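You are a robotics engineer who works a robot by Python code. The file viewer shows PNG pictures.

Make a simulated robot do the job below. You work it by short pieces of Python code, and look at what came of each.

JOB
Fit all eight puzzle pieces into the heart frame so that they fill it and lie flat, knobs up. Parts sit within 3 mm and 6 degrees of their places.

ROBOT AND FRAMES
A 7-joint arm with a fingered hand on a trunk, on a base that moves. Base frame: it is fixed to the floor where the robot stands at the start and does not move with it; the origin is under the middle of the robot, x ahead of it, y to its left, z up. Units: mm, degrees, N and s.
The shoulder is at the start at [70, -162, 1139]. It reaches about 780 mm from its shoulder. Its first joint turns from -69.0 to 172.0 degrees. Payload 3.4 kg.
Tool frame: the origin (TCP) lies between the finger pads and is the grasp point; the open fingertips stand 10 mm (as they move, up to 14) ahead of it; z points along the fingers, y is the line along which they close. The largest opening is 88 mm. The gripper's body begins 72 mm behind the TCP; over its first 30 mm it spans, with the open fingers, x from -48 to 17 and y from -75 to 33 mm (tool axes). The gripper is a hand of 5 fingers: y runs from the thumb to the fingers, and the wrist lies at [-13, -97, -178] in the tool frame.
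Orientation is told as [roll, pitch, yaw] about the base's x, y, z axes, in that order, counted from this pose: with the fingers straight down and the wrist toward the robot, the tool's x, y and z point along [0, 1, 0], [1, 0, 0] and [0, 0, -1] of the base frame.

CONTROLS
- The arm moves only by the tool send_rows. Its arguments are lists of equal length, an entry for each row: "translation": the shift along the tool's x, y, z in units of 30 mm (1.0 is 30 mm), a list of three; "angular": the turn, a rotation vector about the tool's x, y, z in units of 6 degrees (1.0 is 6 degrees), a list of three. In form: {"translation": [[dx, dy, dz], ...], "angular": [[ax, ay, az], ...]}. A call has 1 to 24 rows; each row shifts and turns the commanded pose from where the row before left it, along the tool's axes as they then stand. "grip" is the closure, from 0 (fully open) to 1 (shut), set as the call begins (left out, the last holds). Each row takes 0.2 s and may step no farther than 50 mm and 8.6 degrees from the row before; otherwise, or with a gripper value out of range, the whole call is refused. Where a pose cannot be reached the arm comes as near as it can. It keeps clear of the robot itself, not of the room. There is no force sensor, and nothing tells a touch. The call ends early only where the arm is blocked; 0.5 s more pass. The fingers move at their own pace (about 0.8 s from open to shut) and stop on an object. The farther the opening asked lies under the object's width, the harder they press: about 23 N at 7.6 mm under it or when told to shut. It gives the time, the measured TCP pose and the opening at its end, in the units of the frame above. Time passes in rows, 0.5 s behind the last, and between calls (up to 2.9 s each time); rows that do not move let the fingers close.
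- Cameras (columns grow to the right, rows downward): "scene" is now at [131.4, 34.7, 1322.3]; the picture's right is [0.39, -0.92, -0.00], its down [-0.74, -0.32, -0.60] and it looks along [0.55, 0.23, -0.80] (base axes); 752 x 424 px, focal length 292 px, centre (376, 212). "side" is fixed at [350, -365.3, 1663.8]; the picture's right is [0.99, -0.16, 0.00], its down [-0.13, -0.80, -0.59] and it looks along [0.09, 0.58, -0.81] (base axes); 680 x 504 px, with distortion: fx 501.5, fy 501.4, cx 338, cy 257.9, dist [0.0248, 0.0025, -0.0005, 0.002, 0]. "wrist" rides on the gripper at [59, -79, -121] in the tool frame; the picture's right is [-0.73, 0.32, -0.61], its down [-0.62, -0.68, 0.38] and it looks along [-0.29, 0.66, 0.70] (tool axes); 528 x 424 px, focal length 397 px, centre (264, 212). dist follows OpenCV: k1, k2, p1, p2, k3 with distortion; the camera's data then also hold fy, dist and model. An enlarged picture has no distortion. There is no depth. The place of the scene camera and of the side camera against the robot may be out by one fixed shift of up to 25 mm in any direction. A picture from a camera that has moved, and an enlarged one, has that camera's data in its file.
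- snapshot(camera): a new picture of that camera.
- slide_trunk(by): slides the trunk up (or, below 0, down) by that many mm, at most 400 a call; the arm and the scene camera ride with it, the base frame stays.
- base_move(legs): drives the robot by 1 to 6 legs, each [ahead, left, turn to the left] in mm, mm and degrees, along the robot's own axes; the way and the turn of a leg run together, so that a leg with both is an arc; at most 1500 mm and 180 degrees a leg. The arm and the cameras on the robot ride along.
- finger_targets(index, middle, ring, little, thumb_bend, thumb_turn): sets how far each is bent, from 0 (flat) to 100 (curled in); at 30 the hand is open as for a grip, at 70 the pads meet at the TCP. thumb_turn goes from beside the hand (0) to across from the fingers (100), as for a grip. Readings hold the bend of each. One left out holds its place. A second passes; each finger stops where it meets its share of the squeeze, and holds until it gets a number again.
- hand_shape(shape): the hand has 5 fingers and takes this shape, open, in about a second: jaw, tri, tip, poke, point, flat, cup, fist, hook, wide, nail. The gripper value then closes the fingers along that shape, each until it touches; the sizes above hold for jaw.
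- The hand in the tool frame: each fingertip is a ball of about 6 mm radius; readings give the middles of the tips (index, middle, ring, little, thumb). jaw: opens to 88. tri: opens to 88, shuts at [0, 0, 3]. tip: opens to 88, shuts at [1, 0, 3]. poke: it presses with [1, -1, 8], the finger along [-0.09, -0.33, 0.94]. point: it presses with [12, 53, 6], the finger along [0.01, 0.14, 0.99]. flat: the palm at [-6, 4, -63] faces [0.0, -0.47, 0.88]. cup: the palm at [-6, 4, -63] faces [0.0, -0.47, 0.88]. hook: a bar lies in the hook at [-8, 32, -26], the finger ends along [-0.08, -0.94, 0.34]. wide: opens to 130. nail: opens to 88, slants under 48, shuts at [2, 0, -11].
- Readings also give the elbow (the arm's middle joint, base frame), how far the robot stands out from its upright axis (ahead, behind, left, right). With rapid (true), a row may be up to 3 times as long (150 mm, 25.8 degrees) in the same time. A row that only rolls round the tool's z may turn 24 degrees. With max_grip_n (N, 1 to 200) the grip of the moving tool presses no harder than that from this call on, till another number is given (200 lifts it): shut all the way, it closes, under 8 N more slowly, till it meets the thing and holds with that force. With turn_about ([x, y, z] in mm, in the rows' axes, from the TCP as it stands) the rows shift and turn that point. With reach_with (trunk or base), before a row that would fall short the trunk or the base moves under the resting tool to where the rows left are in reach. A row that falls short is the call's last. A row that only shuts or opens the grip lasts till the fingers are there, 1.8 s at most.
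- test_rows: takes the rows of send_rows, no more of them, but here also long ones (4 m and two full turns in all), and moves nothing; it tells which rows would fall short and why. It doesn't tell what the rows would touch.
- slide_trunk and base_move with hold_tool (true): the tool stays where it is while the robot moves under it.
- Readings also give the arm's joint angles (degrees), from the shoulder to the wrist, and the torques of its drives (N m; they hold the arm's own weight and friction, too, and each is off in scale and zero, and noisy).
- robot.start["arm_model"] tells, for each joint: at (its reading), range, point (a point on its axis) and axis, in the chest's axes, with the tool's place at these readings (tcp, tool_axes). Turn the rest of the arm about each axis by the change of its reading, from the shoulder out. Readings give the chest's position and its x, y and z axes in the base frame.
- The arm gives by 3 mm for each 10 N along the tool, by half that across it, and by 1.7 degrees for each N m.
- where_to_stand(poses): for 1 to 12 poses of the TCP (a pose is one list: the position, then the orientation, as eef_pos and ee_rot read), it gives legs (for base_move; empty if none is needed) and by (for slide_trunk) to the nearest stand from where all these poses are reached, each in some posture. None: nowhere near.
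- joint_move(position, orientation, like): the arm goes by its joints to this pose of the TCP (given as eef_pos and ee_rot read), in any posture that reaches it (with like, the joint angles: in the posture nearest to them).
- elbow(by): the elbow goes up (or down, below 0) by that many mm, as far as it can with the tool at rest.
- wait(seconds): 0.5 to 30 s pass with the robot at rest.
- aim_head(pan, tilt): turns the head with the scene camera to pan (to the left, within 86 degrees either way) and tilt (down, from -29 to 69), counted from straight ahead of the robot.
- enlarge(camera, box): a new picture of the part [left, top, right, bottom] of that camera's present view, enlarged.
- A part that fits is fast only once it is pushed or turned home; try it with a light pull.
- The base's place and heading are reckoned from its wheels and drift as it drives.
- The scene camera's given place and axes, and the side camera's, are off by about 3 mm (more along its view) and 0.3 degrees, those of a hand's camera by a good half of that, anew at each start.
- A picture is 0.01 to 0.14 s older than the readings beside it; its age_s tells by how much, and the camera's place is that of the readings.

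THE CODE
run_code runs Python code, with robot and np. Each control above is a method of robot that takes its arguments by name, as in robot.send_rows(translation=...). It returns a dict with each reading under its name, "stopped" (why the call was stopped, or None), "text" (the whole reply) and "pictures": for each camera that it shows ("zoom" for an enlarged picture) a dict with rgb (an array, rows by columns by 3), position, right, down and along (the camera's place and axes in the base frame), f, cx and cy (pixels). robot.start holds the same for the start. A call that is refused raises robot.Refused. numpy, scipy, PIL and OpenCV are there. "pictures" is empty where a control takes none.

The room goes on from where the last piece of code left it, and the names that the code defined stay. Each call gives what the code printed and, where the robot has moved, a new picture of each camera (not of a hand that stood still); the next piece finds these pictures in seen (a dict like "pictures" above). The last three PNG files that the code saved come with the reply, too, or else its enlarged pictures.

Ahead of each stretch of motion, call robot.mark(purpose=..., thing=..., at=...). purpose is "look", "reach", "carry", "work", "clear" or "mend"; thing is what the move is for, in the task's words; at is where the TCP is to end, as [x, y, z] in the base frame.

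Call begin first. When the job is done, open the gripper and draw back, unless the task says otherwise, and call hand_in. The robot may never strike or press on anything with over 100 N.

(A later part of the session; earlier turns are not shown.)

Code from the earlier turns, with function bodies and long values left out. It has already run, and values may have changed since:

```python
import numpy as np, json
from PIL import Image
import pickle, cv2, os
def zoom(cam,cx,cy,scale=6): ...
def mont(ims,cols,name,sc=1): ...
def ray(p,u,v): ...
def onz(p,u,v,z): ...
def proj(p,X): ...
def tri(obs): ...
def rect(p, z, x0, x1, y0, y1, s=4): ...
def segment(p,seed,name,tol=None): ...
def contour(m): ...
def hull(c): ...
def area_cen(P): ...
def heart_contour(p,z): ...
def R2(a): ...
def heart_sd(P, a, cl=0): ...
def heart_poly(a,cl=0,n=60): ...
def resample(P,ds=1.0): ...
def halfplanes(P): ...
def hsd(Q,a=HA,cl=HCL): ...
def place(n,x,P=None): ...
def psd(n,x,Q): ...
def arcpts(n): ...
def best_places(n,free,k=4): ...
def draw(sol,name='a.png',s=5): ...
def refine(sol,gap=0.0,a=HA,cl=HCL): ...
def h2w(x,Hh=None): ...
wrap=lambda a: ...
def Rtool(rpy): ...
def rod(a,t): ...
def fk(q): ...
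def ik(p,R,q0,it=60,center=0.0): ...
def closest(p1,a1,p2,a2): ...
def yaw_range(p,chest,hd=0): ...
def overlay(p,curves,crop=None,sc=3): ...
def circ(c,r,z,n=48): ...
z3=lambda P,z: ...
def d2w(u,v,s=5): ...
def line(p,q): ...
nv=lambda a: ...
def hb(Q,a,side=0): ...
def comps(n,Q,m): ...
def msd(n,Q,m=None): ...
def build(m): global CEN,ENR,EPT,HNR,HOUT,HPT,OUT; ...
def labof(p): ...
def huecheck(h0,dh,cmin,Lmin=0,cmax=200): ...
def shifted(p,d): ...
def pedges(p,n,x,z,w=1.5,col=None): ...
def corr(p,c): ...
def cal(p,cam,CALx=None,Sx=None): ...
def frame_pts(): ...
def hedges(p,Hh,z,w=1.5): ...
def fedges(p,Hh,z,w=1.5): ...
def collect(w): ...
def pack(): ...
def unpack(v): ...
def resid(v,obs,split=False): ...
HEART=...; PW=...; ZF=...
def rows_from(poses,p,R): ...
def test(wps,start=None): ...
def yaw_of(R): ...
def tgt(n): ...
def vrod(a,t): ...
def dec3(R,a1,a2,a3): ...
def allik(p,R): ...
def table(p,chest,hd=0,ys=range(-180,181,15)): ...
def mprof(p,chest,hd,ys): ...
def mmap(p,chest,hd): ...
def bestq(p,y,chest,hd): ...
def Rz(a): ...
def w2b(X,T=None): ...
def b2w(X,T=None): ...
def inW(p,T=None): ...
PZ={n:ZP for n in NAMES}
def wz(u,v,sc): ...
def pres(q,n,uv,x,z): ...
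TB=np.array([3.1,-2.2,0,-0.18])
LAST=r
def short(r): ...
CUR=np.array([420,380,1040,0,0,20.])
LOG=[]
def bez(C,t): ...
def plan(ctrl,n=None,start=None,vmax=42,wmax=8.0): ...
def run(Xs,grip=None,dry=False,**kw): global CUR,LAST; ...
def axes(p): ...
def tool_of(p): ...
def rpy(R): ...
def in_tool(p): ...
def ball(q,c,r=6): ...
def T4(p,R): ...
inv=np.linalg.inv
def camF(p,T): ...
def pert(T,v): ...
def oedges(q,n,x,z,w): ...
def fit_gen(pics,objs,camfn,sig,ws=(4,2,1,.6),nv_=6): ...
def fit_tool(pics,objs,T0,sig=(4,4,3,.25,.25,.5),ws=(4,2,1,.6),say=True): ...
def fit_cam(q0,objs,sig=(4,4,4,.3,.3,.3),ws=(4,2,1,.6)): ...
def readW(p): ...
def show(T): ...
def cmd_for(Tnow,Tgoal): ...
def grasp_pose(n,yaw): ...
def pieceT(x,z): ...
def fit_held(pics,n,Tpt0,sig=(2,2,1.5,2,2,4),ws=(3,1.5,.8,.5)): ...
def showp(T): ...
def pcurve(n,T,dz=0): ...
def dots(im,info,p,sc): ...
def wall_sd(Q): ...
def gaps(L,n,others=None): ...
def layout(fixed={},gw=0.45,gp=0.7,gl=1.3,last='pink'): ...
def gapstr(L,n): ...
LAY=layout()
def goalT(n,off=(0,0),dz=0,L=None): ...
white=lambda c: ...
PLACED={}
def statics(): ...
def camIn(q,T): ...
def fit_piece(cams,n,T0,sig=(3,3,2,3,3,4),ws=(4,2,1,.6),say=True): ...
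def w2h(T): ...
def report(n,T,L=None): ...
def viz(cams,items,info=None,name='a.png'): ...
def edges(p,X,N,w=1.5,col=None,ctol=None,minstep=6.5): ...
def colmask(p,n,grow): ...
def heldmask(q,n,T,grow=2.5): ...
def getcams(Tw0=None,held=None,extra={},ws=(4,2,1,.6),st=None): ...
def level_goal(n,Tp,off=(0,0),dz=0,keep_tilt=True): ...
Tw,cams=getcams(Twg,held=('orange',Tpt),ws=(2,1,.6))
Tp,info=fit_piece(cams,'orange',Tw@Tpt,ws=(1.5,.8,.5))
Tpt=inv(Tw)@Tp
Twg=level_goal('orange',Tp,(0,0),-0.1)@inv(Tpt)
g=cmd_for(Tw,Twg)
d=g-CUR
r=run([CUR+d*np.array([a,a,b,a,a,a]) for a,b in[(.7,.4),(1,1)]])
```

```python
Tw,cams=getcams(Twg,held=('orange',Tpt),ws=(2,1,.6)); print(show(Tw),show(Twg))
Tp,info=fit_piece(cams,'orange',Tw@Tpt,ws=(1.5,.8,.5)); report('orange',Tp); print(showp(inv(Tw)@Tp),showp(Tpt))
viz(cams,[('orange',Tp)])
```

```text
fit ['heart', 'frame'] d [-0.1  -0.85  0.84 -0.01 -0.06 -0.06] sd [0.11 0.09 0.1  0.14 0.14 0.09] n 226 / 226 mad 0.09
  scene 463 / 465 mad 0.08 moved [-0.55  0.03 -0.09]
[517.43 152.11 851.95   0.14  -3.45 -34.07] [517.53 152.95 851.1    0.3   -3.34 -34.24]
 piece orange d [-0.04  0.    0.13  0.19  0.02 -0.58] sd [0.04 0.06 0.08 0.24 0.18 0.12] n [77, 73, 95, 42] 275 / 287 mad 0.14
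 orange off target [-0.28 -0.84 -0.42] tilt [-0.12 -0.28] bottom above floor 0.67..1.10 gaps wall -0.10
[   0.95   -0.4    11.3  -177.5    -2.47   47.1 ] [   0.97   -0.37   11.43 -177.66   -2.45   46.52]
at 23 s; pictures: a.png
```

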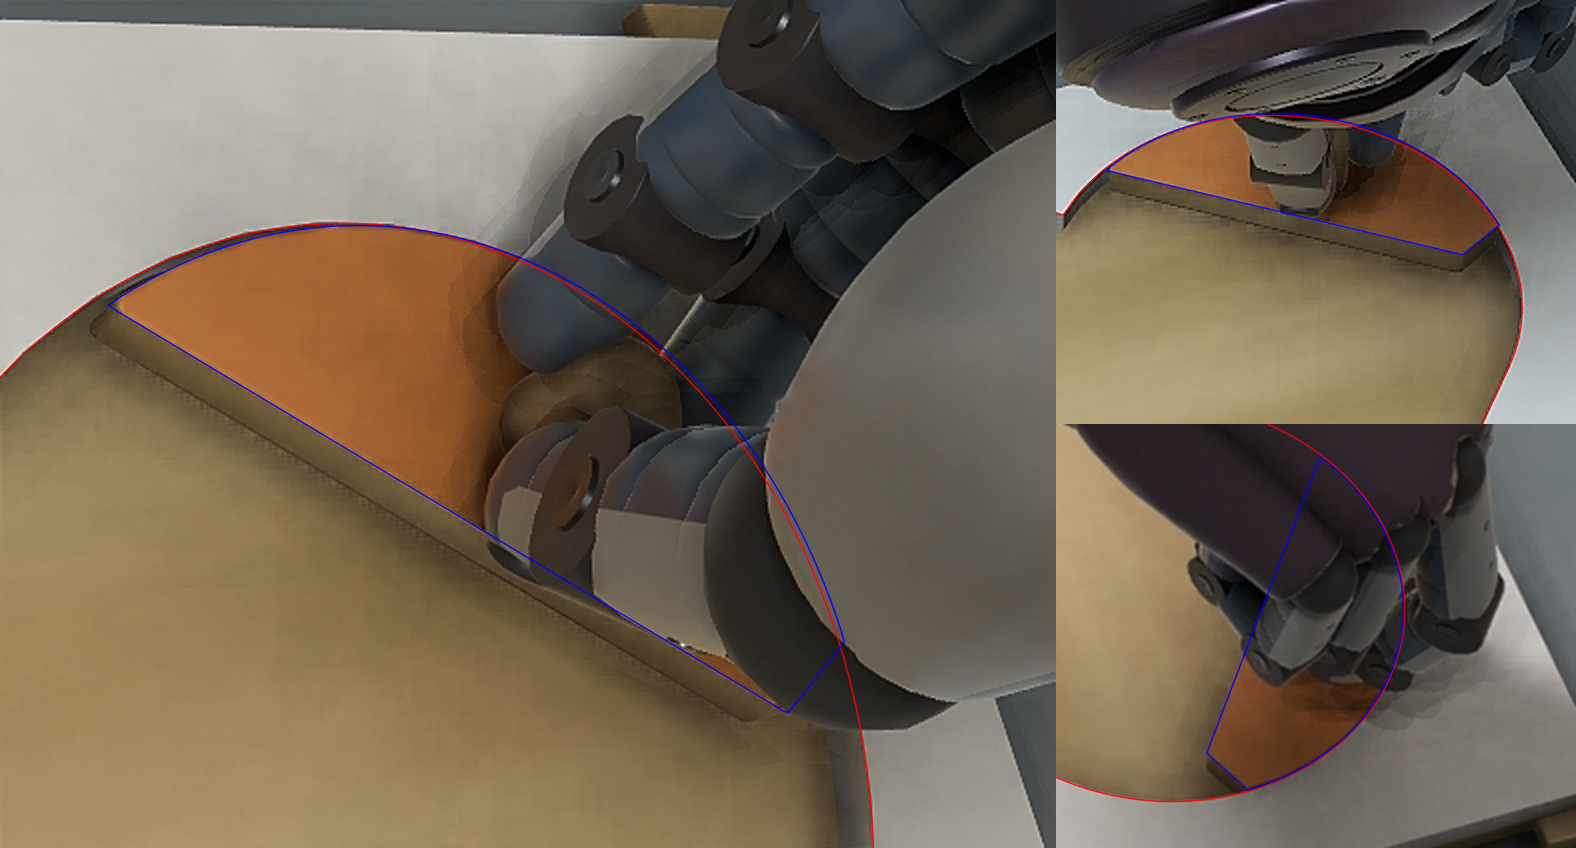

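```python
ZQ=ZF+0.88
def goalT(n,off=(0,0),dz=0,L=None):
    x=(L or LAY)[n].copy(); x[:2]+=off; return pieceT(h2w(x),ZQ+dz)
def statics():
    o={'heart':(HEART,ZF),'frame':(HEART,ZF)}
    for n,x in PLACED.items(): o[n]=(x,ZQ)
    return o
def report(n,T,L=None):
    x=w2h(T); c=pcurve(n,T)[:,2]-ZQ
    Lh={m:w2h(pieceT(y,0)) for m,y in PLACED.items()}; Lh[n]=x
    print(' %s off target'%n,x-(L or LAY)[n],'tilt',np.degrees(T[:2,2]),'above seat %.2f..%.2f'%(c.min(),c.max()),'gaps',gapstr(Lh,n))
Tpt=inv(Tw)@Tp
r=run([CUR+[0,0,1.7,0,0,0]]); print(r['joint angles'],r['chest position'],r['elbow'])
```

```text
cmd [518.43 151.04 854.08   0.03  -3.25 -34.2 ] got [519.4, 148.9, 854.2] [0.2, -3.2, -34.2] w 1.6 t 23.1 stop None
[98.2, 48.0, -125.7, 111.8, 44.8, -78.3, 122.3] [-23.1, 309.6, 1142.1] [331.9, -10.5, 1157.8]
at 23 s; pictures: scene, wrist, side
```

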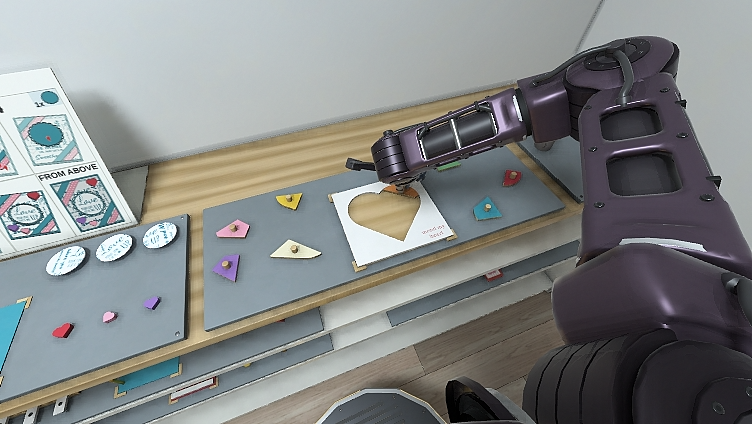

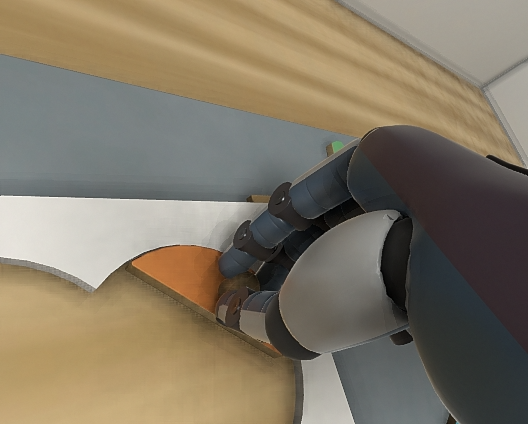

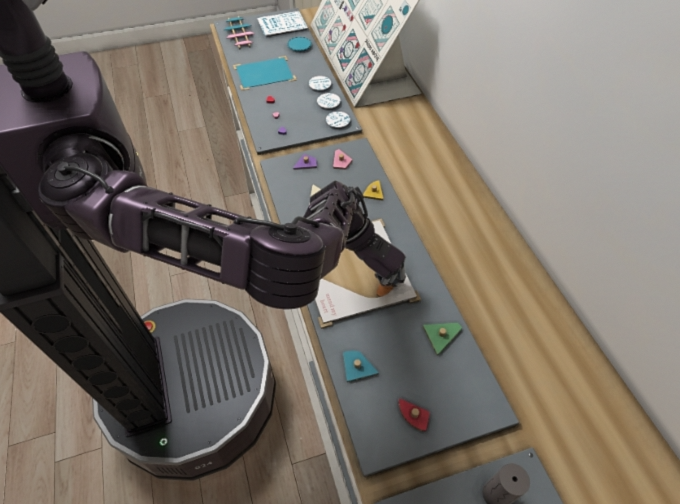

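```python
Tw,cams=getcams(Tw,held=('orange',Tpt),ws=(2,1,.6)); print(show(Tw))
Tp,info=fit_piece(cams,'orange',Tw@Tpt,ws=(1.5,.8,.5)); report('orange',Tp); print(showp(inv(Tw)@Tp),showp(Tpt))
```

```text
fit ['heart', 'frame'] d [-0.02  0.01  0.03  0.03 -0.06 -0.05] sd [0.11 0.09 0.1  0.14 0.13 0.09] n 229 / 229 mad 0.08
  scene 462 / 464 mad 0.09 moved [-0.56  0.01 -0.12]
[517.42 152.12 851.98   0.2   -3.39 -34.03]
 piece orange d [ 0.02 -0.03 -0.05 -0.12  0.   -0.05] sd [0.04 0.06 0.08 0.23 0.18 0.12] n [77, 73, 97, 43] 277 / 290 mad 0.13
 orange off target [-0.28 -0.85 -0.42] tilt [-0.1  -0.24] above seat -0.20..0.17 gaps wall -0.10
[   0.94   -0.37   11.36 -177.61   -2.49   47.15] [   0.95   -0.4    11.3  -177.5    -2.47   47.1 ]
at 23 s; pictures: 163_zoom.png, 165_zoom.png, 167_zoom.png
```

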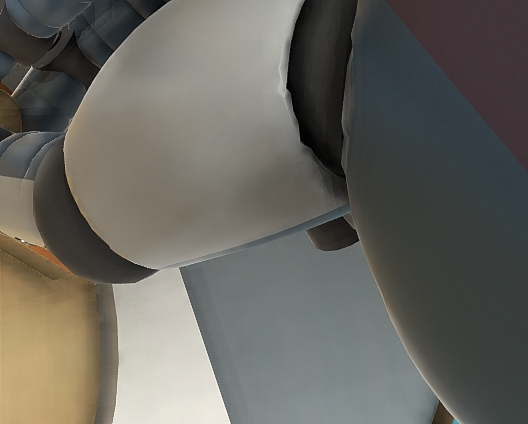

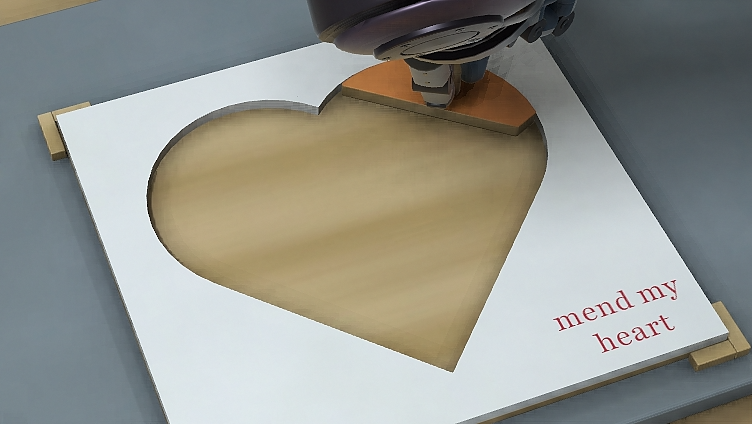

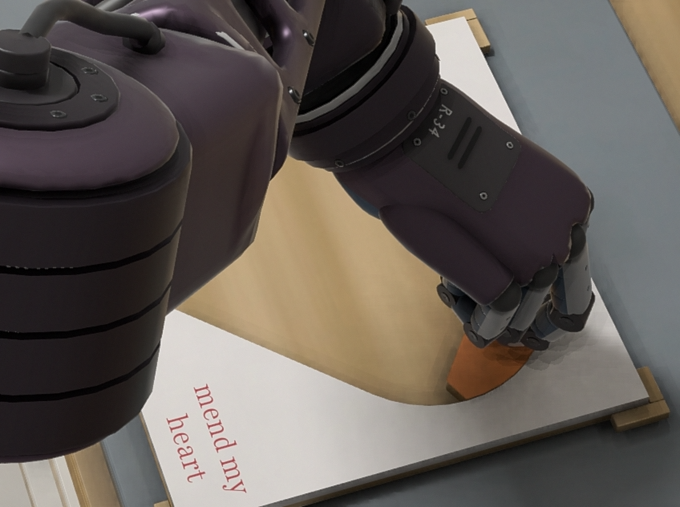

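```python
def wall_profile(q,XY,ztop,zs):
    lab=labof(q); X=np.stack([z3(XY,ztop+z) for z in zs],0); uv=proj(q,X).astype(np.float32)
    return cv2.remap(q['rgb'],uv[...,0]-.5,uv[...,1]-.5,cv2.INTER_CUBIC)
zs=np.arange(2,-9,-0.05)
pz=wz(160,290,5); q1=camF(pz,Tw); pz2=wz(55,275,5); q2=camF(pz2,Tw)
e=EPT['orange'][ENR['orange']@ENR['orange'][np.argmin(ENR['orange']@np.array([1,-.8]))]>0.999]; e=e[np.argsort(e[:,1])]
e=np.stack([np.linspace(e[-35,i],e[-1,i],500) for i in(0,1)],1); XY=(z3(e,0)@Tp[:3,:3].T+Tp[:3,3])
a=wall_profile(q1,XY[:,:2],XY[:,2].mean(),zs)
hh=HOUT[(HOUT[:,1]>3)&(HOUT[:,1]<30)&(HOUT[:,0]>60)]; hh=np.stack([np.interp(np.linspace(0,len(hh)-1,500),np.arange(len(hh)),hh[:,i]) for i in(0,1)],1)@R2(HEART[2]).T+HEART[:2]
b=wall_profile(q2,hh,ZF,zs)
c=wall_profile(cams[2][1],hh,ZF,zs); d=wall_profile(cams[2][1],XY[:,:2],XY[:,2].mean(),zs)
ims=[]
for im in(a,b,d,c):
    im=im.copy()
    for z in(0,-5,-6): im[int(round((2-z)/.05)),::6]=(255,0,0)
    ims.append(im)
mont(ims,2,'a.png',1.7)
for l in LOG: print(l[0],np.array(l[1])-l[0][:3],np.array(l[2])-l[0][3:])
```

```text
[625.32 -87.83 872.     0.     0.    10.  ] [1.38 0.23 0.1 ] [ 0.1 -0.3 -0.2]
[619.47 -89.11 848.71  -0.1    0.18   9.84] [ 0.03  0.31 -0.81] [0.3  0.02 0.06]
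[620.83 -88.83 850.9   -0.1    0.18   9.84] [ 0.47  0.53 -0.3 ] [0.3  0.02 0.06]
[620.83 -88.83 850.9   -0.1    0.18   9.84] [ 0.37  0.43 -0.4 ] [0.3  0.02 0.06]
[514.43 152.6  863.91  -0.1    0.18 -30.45] [-1.03  0.8  -1.91] [-0.2   0.22  0.15]
[518.2  150.68 855.91   0.03  -3.25 -35.59] [ 0.2   1.22 -0.01] [0.17 0.05 0.09]
[518.24 150.07 853.33   0.03  -3.25 -34.65] [ 1.16 -1.37  0.87] [ 0.27  0.05 -0.25]
[518.43 151.04 852.38   0.03  -3.25 -34.2 ] [ 1.07 -2.14  1.72] [ 0.17 -0.05 -0.1 ]
[518.43 151.04 854.08   0.03  -3.25 -34.2 ] [ 0.97 -2.14  0.12] [0.17 0.05 0.  ]
at 23 s; pictures: a.png
```

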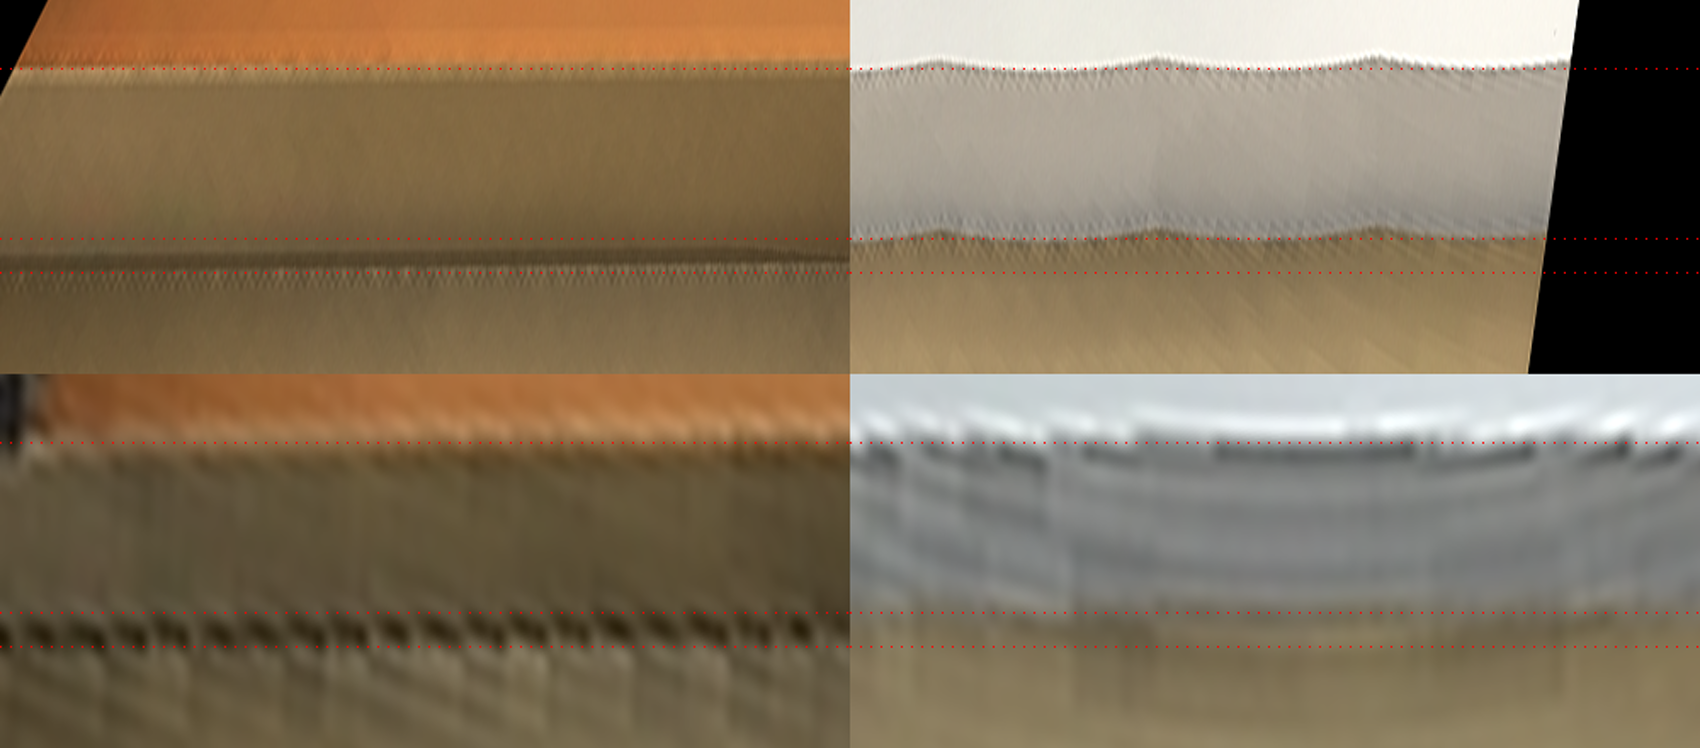

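```python
ZQ=ZF+0.92
PLACED['orange']=np.r_[Tp[:2,3],showp(Tp)[5]]
def cw(c): return np.r_[b2w(c[:3]),c[3:5],c[5]-TB[3]]
OFF=[(np.array([621.4,-85.8,10]),np.array([4.1,.5,-2.25,.1,-.06,.06])),(np.array([517.5,153,-35]),np.array([2.1,0,-1.9,.15,-.1,0])),(np.array([440,510,10]),np.array([-.8,.5,-1.2,0,0,0]))]
def offs(x,y,yaw):
    X=np.array([o[0] for o in OFF]); Y=np.array([o[1] for o in OFF]); q=np.array([[x,y,yaw]])
    def K(A,B):
        d=A[:,None]-B[None]; dy=np.radians(d[...,2])
        return 9+(A[:,None,1]-200)*(B[None,:,1]-200)/150**2*4+1.0*np.cos(dy)+1.0*np.exp(-(d[...,0]**2+d[...,1]**2)/2/150**2-dy**2/2/.7**2)
    return (K(q,X)@np.linalg.solve(K(X,X)+0.4*np.eye(len(X)),Y))[0]
def cmd_abs(Tg,yaw_near):
    e=show(Tg); e[5]=yaw_near+wrap(e[5]-yaw_near); e=e-offs(e[0],e[1],e[5]); return np.r_[w2b(e[:3]),e[3:5],e[5]+TB[3]]
def learn(Tw):
    d=show(Tw)-cw(CUR); d[5]=wrap(d[5]); OFF.append((np.array([*Tw[:2,3],CUR[5]]),d)); print(' vision-cmd',d)
def up(dz): return np.array([0,0,dz,0,0,0.])
def transit(g,lift=18,drop=12,arc=30,vmax=36):
    """straight up, a flowing arc, and a slow straight way down to g"""
    a=CUR+up(lift); b=g+up(drop)
    first=[CUR+up(lift*.2),CUR+up(lift*.55)]
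    mid=plan([a+up(arc),b+up(arc),b],start=first[-1],vmax=vmax)
    return np.vstack([first,mid,[g+up(drop*f) for f in(.55,.25,.08,0)]])
GP=np.array([0.3,0.3,11.7])
g=cmd_abs(grasp_pose('green',25),25)+up(3.5); print(g)
robot.mark(purpose='clear',thing='orange puzzle piece',at=(CUR[:3]+[0,0,25]).tolist())
r=run([CUR],grip=0.76); print(r['fingertips'])
robot.mark(purpose='reach',thing='green puzzle piece',at=(g[:3]-[0,0,3.5]).tolist())
Xs=transit(g,lift=20,drop=14,arc=22); print(np.round(Xs[:,:3],0).tolist(),run(Xs,dry=True))
r=run(Xs); print(r['fingertips'],r['joint angles'])
```

```text
[592.45  24.18 853.98  -0.09   0.05  24.78]
cmd [518.43 151.04 854.08   0.03  -3.25 -34.2 ] got [518.2, 150.5, 853.4] [0.2, -3.2, -34.2] w 20.6 t 24.7 stop None
[[6.8, 16.1, 2.8], [-7.4, 15.7, 3.3], [-21.3, -5.7, -48.1], [-30.5, -6.0, -53.8], [0.7, -18.3, 3.1]]
[[518.0, 151.0, 858.0], [518.0, 151.0, 865.0], [520.0, 148.0, 873.0], [526.0, 139.0, 879.0], [534.0, 125.0, 883.0], [542.0, 110.0, 886.0], [551.0, 95.0, 886.0], [560.0, 81.0, 886.0], [568.0, 66.0, 885.0], [577.0, 51.0, 883.0], [585.0, 37.0, 879.0], [590.0, 28.0, 874.0], [592.0, 24.0, 868.0], [592.0, 24.0, 862.0], [592.0, 24.0, 857.0], [592.0, 24.0, 855.0], [592.0, 24.0, 854.0]] every row is in reach
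cmd [592.45  24.18 853.98  -0.09   0.05  24.78] got [593.2, 24.0, 854.7] [0.1, -0.2, 24.5] w 20.6 t 29.3 stop None
[[6.8, 16.1, 2.8], [-7.4, 15.7, 3.3], [-21.0, -5.5, -45.9], [-31.1, -6.0, -52.1], [0.7, -18.3, 3.1]] [91.8, 65.3, -115.8, 75.4, 104.3, -30.1, -10.9]
at 29 s; pictures: scene, wrist, side
```

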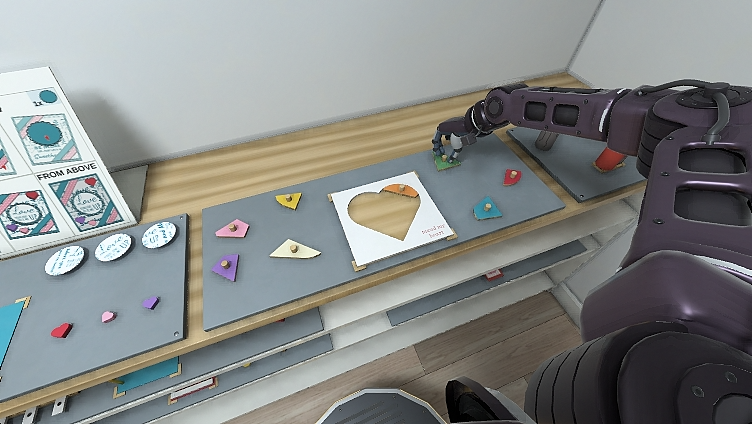

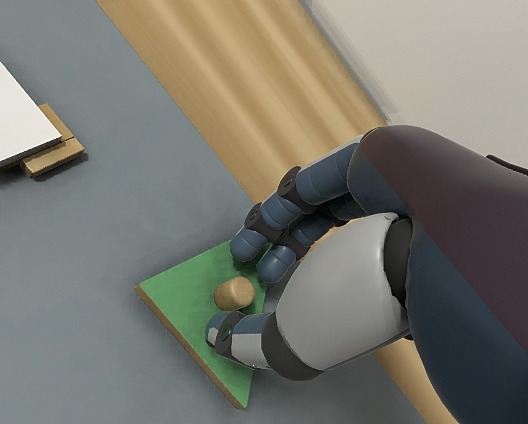

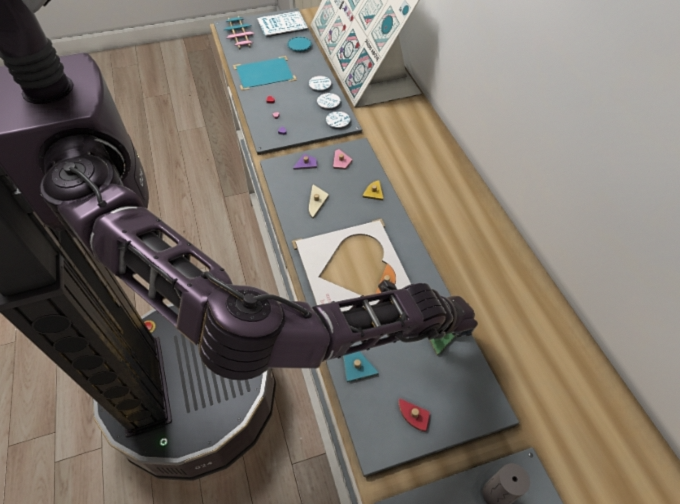

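```python
def fixedcams(st=None,scene_sc=5.5):
    cams=[]
    for cam,sc in(('scene',scene_sc),('side',6)):
        p0=robot.snapshot(camera=cam)['pictures'][cam]
        q0=inW(cal(p0,cam)) if cam=='scene' else cal(p0,cam)
        u,v=proj(q0,[HEART[0]+8,HEART[1],ZF]); p=zoom(cam,u,v,sc); labof(p)
        q=inW(cal(p,cam)) if cam=='scene' else cal(p,cam)
        if cam=='scene':
            q,i=fit_cam(q,{'heart':(HEART,ZF),'frame':(HEART,ZF)} if st is None else st,ws=(2,1,.5)); print('  scene',i['inl'],'/',i['n'],'mad %.2f'%i['mad'])
        cams.append((cam,q))
    return cams
def survey(cams=None,names=None,free=False,ws=(1.5,.7,.4)):
    cams=cams or fixedcams(); Ts={}
    for n in names or PLACED:
        T,info=fit_piece(cams,n,pieceT(PLACED[n],ZQ),sig=(2,2,1,2,2,3) if free else (2,2,.01,.01,.01,3),ws=ws,say=False)
        if info is None: continue
        Ts[n]=T; x=np.r_[T[:2,3],showp(T)[5]]; dd=x-PLACED[n]; dd[2]=wrap(dd[2])
        print(n,'moved',dd,'pts',[len(u) for _,_,u in info['ob']],'inl',info['inl'],'mad %.2f'%info['mad'],'sd',info['sd'][[0,1,5]])
        if info['inl']>50 and info['sd'][:2].max()<.25: PLACED[n]=x
    for n in Ts: report(n,Ts[n])
    return cams,Ts
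def at_pick(n):
    pics=[wz(225,300,2.1),wz(90,130,2.1)]
    ob={n:(PW[n],PZ[n]),'frame':(HEART,ZF)}
    Tr=readW(pics[0]); e=cw(CUR)+offs(*cw(CUR)[[0,1,5]])
    Tw,info=fit_tool(pics,ob,T4(e[:3],Tr[:3,:3]),sig=(3,3,2,.15,.15,.5),ws=(5,2.5,1,.6))
    kf=(inv(Tw)@np.r_[PW[n][:2],PZ[n],1])[:3]; print('knob foot in tool',kf,'tool',show(Tw))
    q=camF(pics[0],Tw); Image.fromarray(overlay(q,[(pcurve(n,pieceT(PW[n],PZ[n])),(0,0,255)),(circ(PW[n],6,PZ[n]),(0,0,255)),(circ(PW[n],6,PZ[n]+11.5),(0,0,255))],None,1)).save('b.png')
    return Tw
cs,Ts=survey(free=True)
Tw=at_pick('green'); learn(Tw)
```

```text
scene 567 / 570 mad 0.09
orange moved [-0.67  0.61 -0.04] pts [154, 106] inl 244 mad 0.07 sd [0.04 0.07 0.09]
 orange off target [-0.85 -0.14 -0.46] tilt [-0.58  0.19] above seat -0.05..0.31 gaps wall 0.63
 fit ['green', 'frame'] d [ 1.04  0.61  0.1   0.06  0.   -0.04] sd [0.08 0.04 0.14 0.12 0.13 0.07] n 129 / 131 mad 0.07
knob foot in tool [ 0.16 -0.94 15.3 ] tool [594.04  27.85 852.07   0.1   -0.17  24.62]
 vision-cmd [ 4.15  1.04 -1.91  0.19 -0.22 -0.34]
at 29 s; pictures: b.png
```

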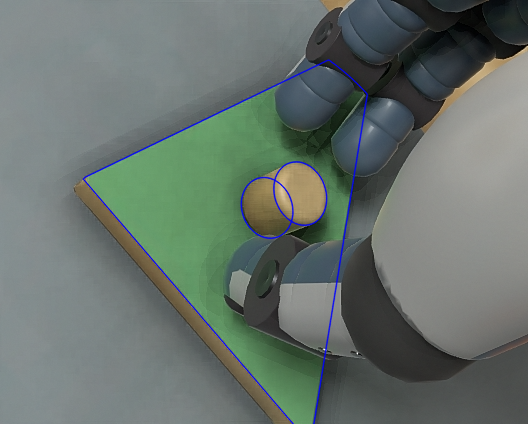

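```python
def descend_grip(n,Tw,force=7):
    R=Tw[:3,:3]; Tg=T4(np.r_[PW[n][:2],PZ[n]]-R@GP,R); g=cmd_for(Tw,Tg); d=g-CUR; print('corr',d)
    run([CUR+d*np.array([a,a,b,a,a,a]) for a,b in[(.7,.4),(1,.85),(1,1)]])
    pics=[wz(225,300,2.1),wz(90,130,2.1)]
    T2,info=fit_tool(pics,{n:(PW[n],PZ[n]),'frame':(HEART,ZF)},Tg,sig=(2,2,2,.15,.15,.5),ws=(2.5,1,.6))
    kf=(inv(T2)@np.r_[PW[n][:2],PZ[n],1])[:3]; print('knob foot in tool',kf)
    if 10.6<kf[2]<13.0 and np.hypot(*(kf[:2]-GP[:2]))<2:
        r=run([CUR,CUR],grip=1,max_grip_n=force); print(r['fingertips'])
    else: print('NOT CLOSED')
    return T2
Tw=descend_grip('green',Tw)
```

```text
corr [-1.07 -0.64 -3.6   0.   -0.   -0.  ]
cmd [591.38  23.54 850.38  -0.09   0.05  24.78] got [592.6, 24.7, 849.7] [0.1, -0.1, 24.5] w 20.6 t 30.0 stop None
 fit ['green', 'frame'] d [-0.04  0.24 -0.3   0.02 -0.02  0.  ] sd [0.08 0.03 0.14 0.12 0.13 0.07] n 126 / 128 mad 0.11
knob foot in tool [ 0.06  0.23 11.4 ]
cmd [591.38  23.54 850.38  -0.09   0.05  24.78] got [592.6, 24.8, 849.8] [0.1, -0.2, 24.5] w 5.4 t 31.8 stop None
[[7.5, 8.0, 2.7], [-7.1, 9.3, 2.4], [-20.9, -6.8, -50.4], [-31.0, -5.5, -56.2], [-0.4, -9.3, 1.4]]
at 32 s; pictures: scene, wrist, side, 181_zoom.png, 182_zoom.png
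```

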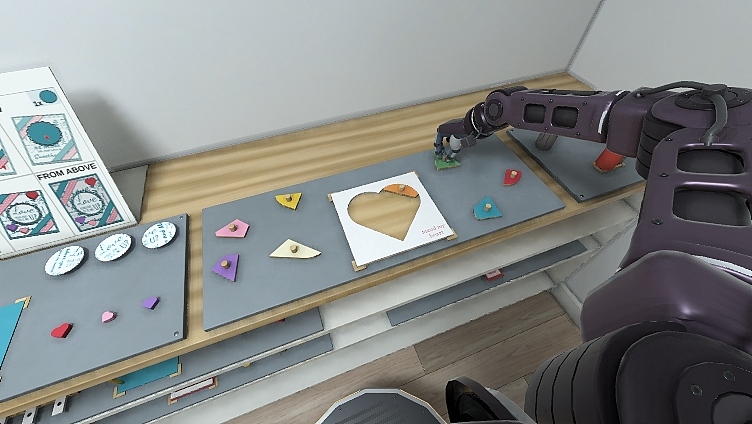

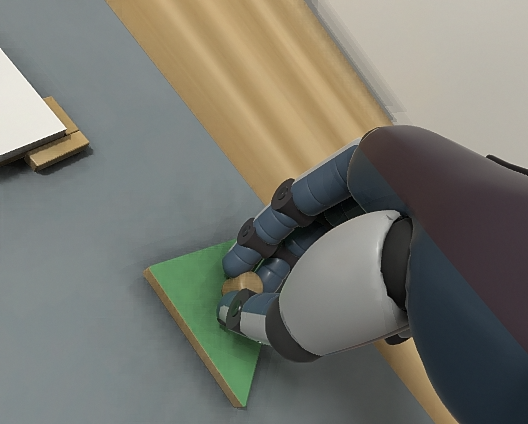

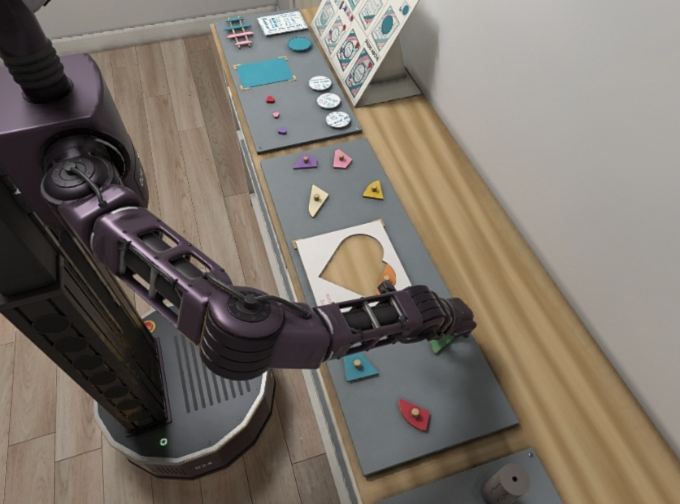

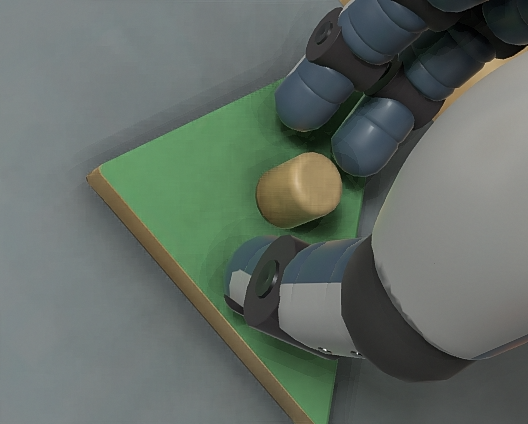

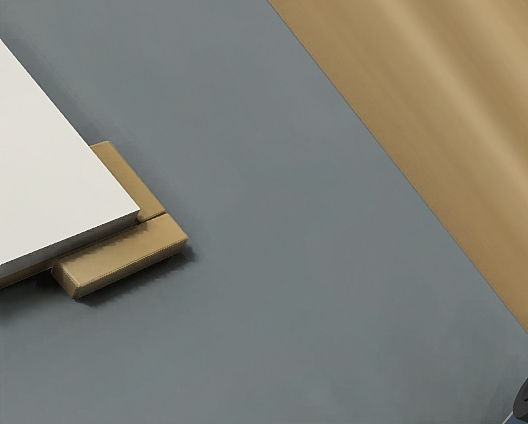

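```python
def held_at_pick(n,Tw):
    p1=wz(225,300,2.1); cams=[('wrist',camF(p1,Tw))]
    p0=robot.snapshot(camera='scene')['pictures']['scene']; q0=inW(cal(p0,'scene'))
    u,v=proj(q0,[HEART[0]+8,HEART[1],ZF]); p=zoom('scene',u,v,5); labof(p); qa=inW(cal(p,'scene'))
    vv,i=fit_gen([qa],{'heart':(HEART,ZF),'frame':(HEART,ZF)},lambda p,v:corr(p,v),(2,2,2,.15,.15,.15),(2,1,.5))
    u,v=proj(q0,[*PW[n][:2],PZ[n]]); p=zoom('scene',u,v,6); labof(p); cams.append(('scene',corr(inW(cal(p,'scene')),vv)))
    best=None
    for a in(0,-5,5,-10,10):
        T,info=fit_piece(cams,n,pieceT(PW[n]+[0,0,a],PZ[n]),sig=(1.5,1.5,.7,1.5,1.5,5),ws=(3,1.5,.7),say=False)
        if info and(best is None or info['inl']>best[1]['inl']+3): best=(T,info)
    T,info=best; print('held',showp(T)-[*PW[n][:2],PZ[n],0,0,wrap(PW[n][2])],'inl',info['inl'],info['n'],'mad %.2f'%info['mad'],'sd',info['sd'])
    return inv(Tw)@T
Tpt=held_at_pick('green',Tw); print(showp(Tpt))
def flat(Tpt,Tw):
    T=Tw@Tpt; return inv(Tw)@T4(T[:3,3],Rz(showp(T)[5]))
Twg=goalT('green',(-2.2,1.2),9.5)@inv(Tpt); g=cmd_abs(Twg,50); print(g)
Xs=transit(g,lift=14,drop=10,arc=20); print(np.round(Xs[:,[0,1,2,5]],0).tolist(),run(Xs,dry=True))
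```

```text
held [-0.08 -0.01  0.88  0.3   1.18 -6.2 ] inl 258 258 mad 0.07 sd [0.07 0.03 0.08 0.14 0.22 0.08]
[   0.09    0.15   10.52 -179.92   -1.23  135.45]
[491.39 171.42 862.3   -1.06  -0.67  54.7 ]
[[591.0, 24.0, 853.0, 25.0], [591.0, 24.0, 858.0, 25.0], [589.0, 27.0, 865.0, 26.0], [580.0, 40.0, 872.0, 28.0], [566.0, 62.0, 878.0, 32.0], [550.0, 85.0, 881.0, 37.0], [535.0, 108.0, 883.0, 42.0], [519.0, 131.0, 883.0, 46.0], [504.0, 152.0, 882.0, 51.0], [495.0, 166.0, 878.0, 54.0], [491.0, 171.0, 872.0, 55.0], [491.0, 171.0, 868.0, 55.0], [491.0, 171.0, 865.0, 55.0], [491.0, 171.0, 863.0, 55.0], [491.0, 171.0, 862.0, 55.0]] every row is in reach
at 32 s; pictures: scene, wrist, side, 185_zoom.png, 187_zoom.png, 188_zoom.png
```

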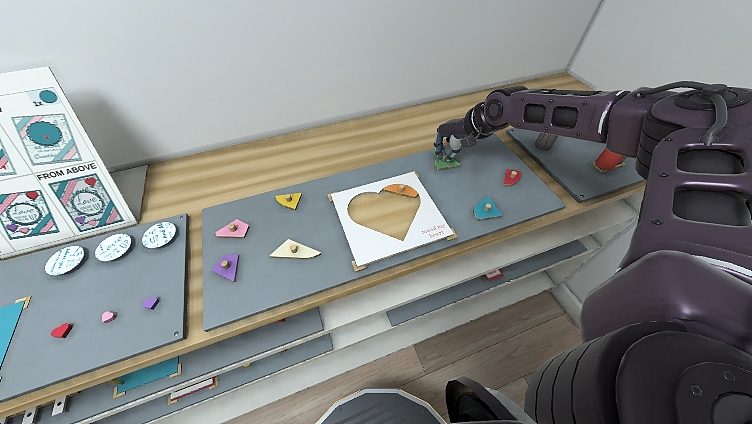

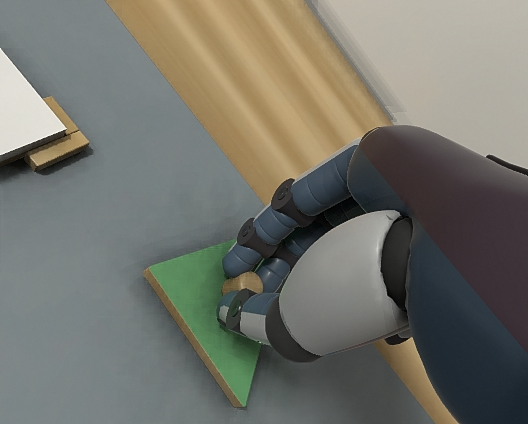

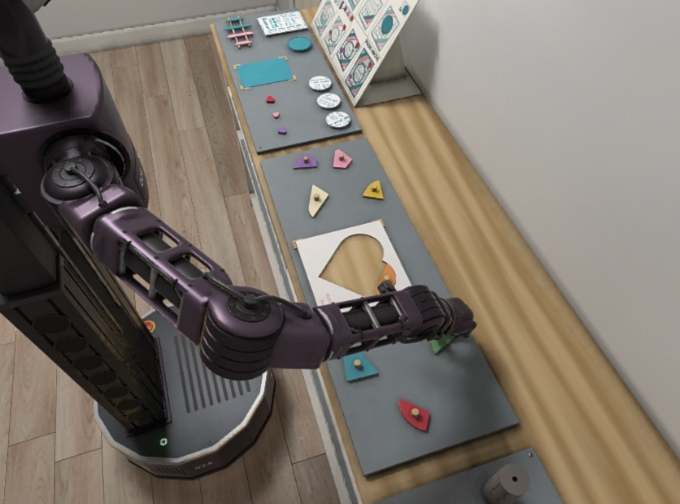

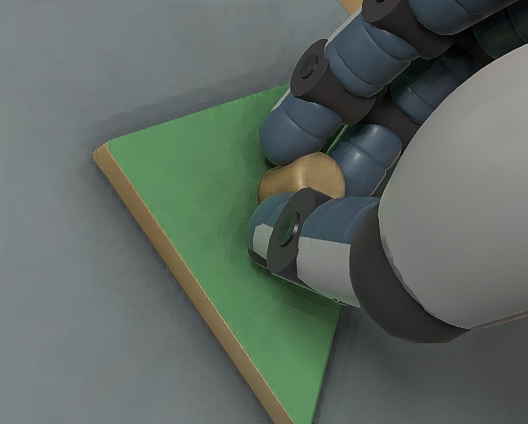

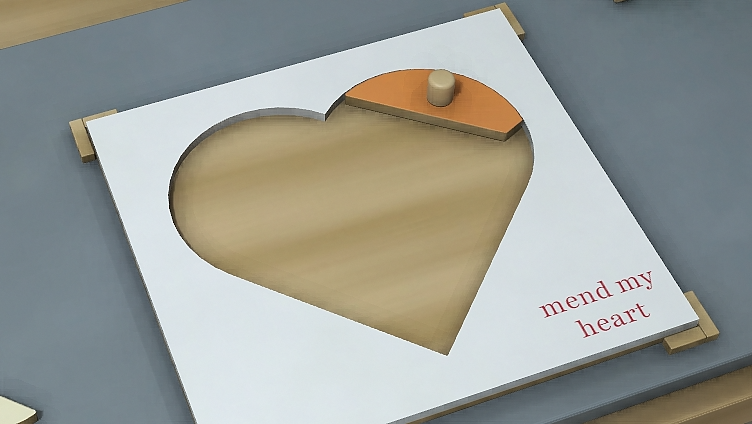

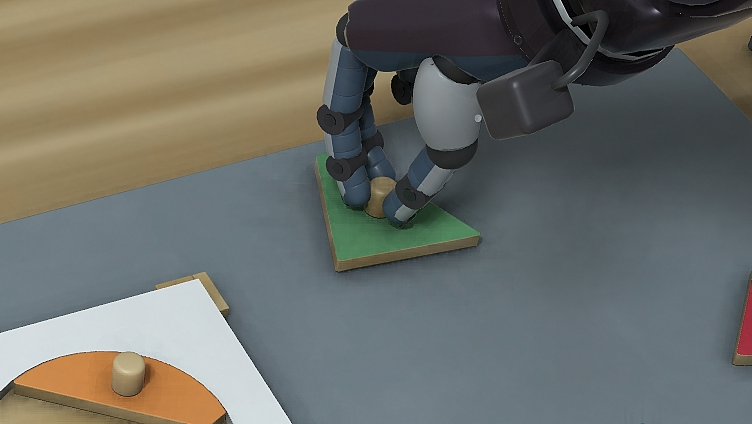

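```python
robot.mark(purpose='carry',thing='green puzzle piece',at=(g[:3]-[0,0,9.5]).tolist())
r=run(Xs); print(r['fingertips'],r['joint angles'])
```

```text
cmd [491.39 171.42 862.3   -1.06  -0.67  54.7 ] got [491.7, 172.5, 863.2] [-1.0, -0.4, 54.7] w 4.5 t 35.3 stop None
[[7.3, 7.5, 3.3], [-7.5, 9.2, 3.2], [-21.2, -3.1, -54.8], [-31.2, -4.0, -58.3], [-1.1, -7.6, 2.1]] [92.5, 67.0, -113.6, 106.5, 88.1, -32.0, -7.0]
at 35 s; pictures: scene, wrist, side
```

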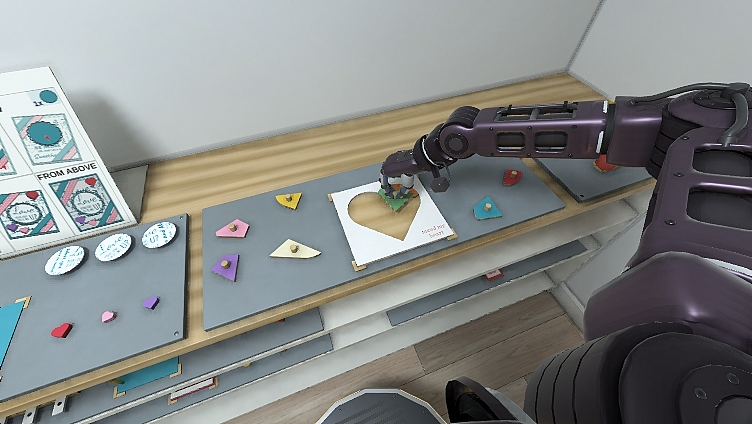

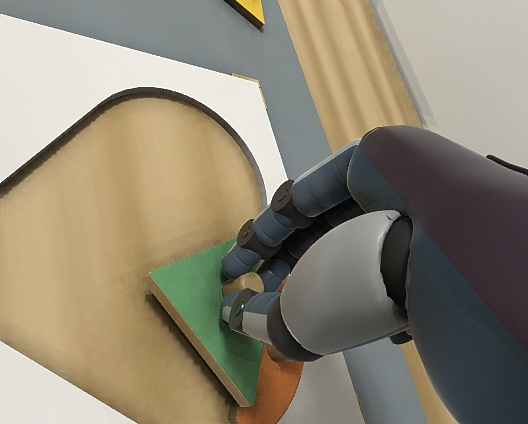

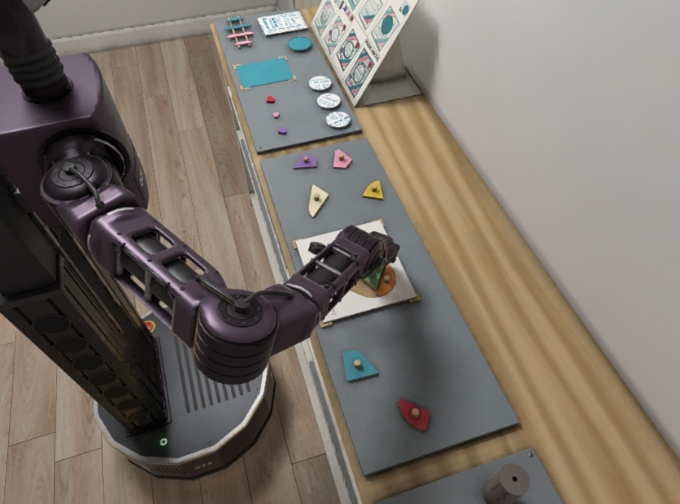

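```python
def measure(n,Twg,Tpt,wide=False):
    Tw,cams=getcams(Twg,held=(n,Tpt),ws=(4,2,1,.6) if wide else (2.5,1,.6))
    best=None
    for a in((0,-4,4) if wide else (0,)):
        T,info=fit_piece(cams,n,pert(Tw@Tpt,np.array([0,0,0,0,0,a])),ws=(3.5,1.8,.8,.5) if wide else (1.5,.8,.5),say=False)
        if info and(best is None or info['inl']>best[1]['inl']+3): best=(T,info)
    Tp,info=best; print(' piece pts',[len(u) for _,_,u in info['ob']],'inl',info['inl'],'mad %.2f'%info['mad'],'sd',info['sd'])
    report(n,Tp); T2=inv(Tw)@Tp; dd=showp(T2)-showp(Tpt); dd[3:]=wrap(dd[3:]); print(' slip in hand',dd); learn(Tw)
    viz(cams,[(n,Tp)]+[(m,pieceT(x,ZQ)) for m,x in PLACED.items()])
    return Tw,Tp,T2,cams
Tw,Tp,Tpt,cams=measure('green',Twg,Tpt,True)
```

```text
fit ['heart', 'frame', 'orange'] d [-0.13  1.76 -0.41  0.1   0.06  0.  ] sd [0.06 0.04 0.04 0.03 0.06 0.05] n 348 / 368 mad 0.14
  scene 536 / 539 mad 0.09 moved [-0.31 -0.14  0.06]
 piece pts [108, 121, 140, 56] inl 408 mad 0.17 sd [0.06 0.03 0.07 0.16 0.17 0.07]
 green off target [-1.78  2.71  3.8 ] tilt [1.37 1.65] above seat 7.56..10.25 gaps wall 0.29 orange 0.48
 slip in hand [-0.36  0.05  0.05 -1.06 -1.57 -3.53]
 vision-cmd [ 2.33  2.56 -2.    0.09  0.06  0.07]
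at 35 s; pictures: a.png
```

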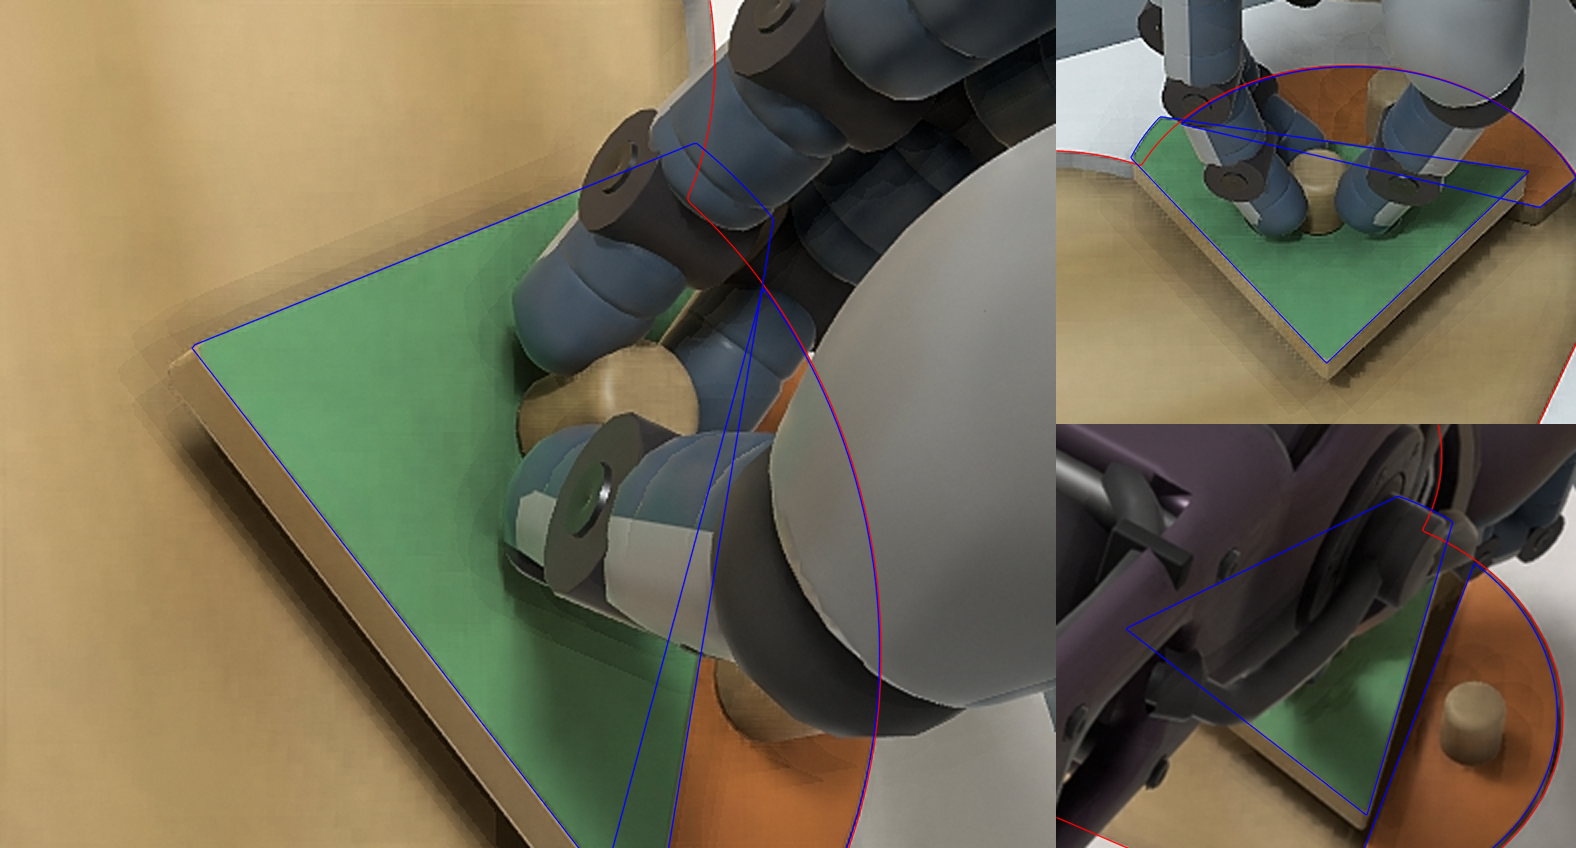

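```python
def lower(n,off,dz,level=True,prof=((.3,.03),(.75,.1),(1,.22),(1,.5),(1,.78),(1,.95),(1,1)),dyaw=0):
    global Twg
    Tg=level_goal(n,Tp,off,dz,keep_tilt=not level); Tg[:3,:3]=Rz(dyaw)@Tg[:3,:3]
    Twg=Tg@inv(Tpt); g=cmd_for(Tw,Twg); d=g-CUR; print('move',d)
    r=run([CUR+d*np.array([a,a,b,a,a,a]) for a,b in prof]); print(r['joint angles'],r['fingertips'])
lower('green',(-1.0,0.5),1.2)
```

```text
move [ 0.84 -2.31 -7.87 -0.16 -2.14 -3.81]
cmd [492.23 169.11 854.43  -1.22  -2.8   50.88] got [491.8, 169.4, 856.1] [-1.2, -2.7, 51.1] w 4.6 t 37.1 stop None
[90.7, 68.4, -113.8, 107.9, 80.8, -28.3, 0.9] [[7.3, 7.5, 3.3], [-7.5, 9.2, 3.2], [-21.2, -3.1, -54.8], [-31.2, -4.0, -58.3], [-1.1, -7.6, 2.1]]
at 37 s; pictures: scene, wrist, side
```

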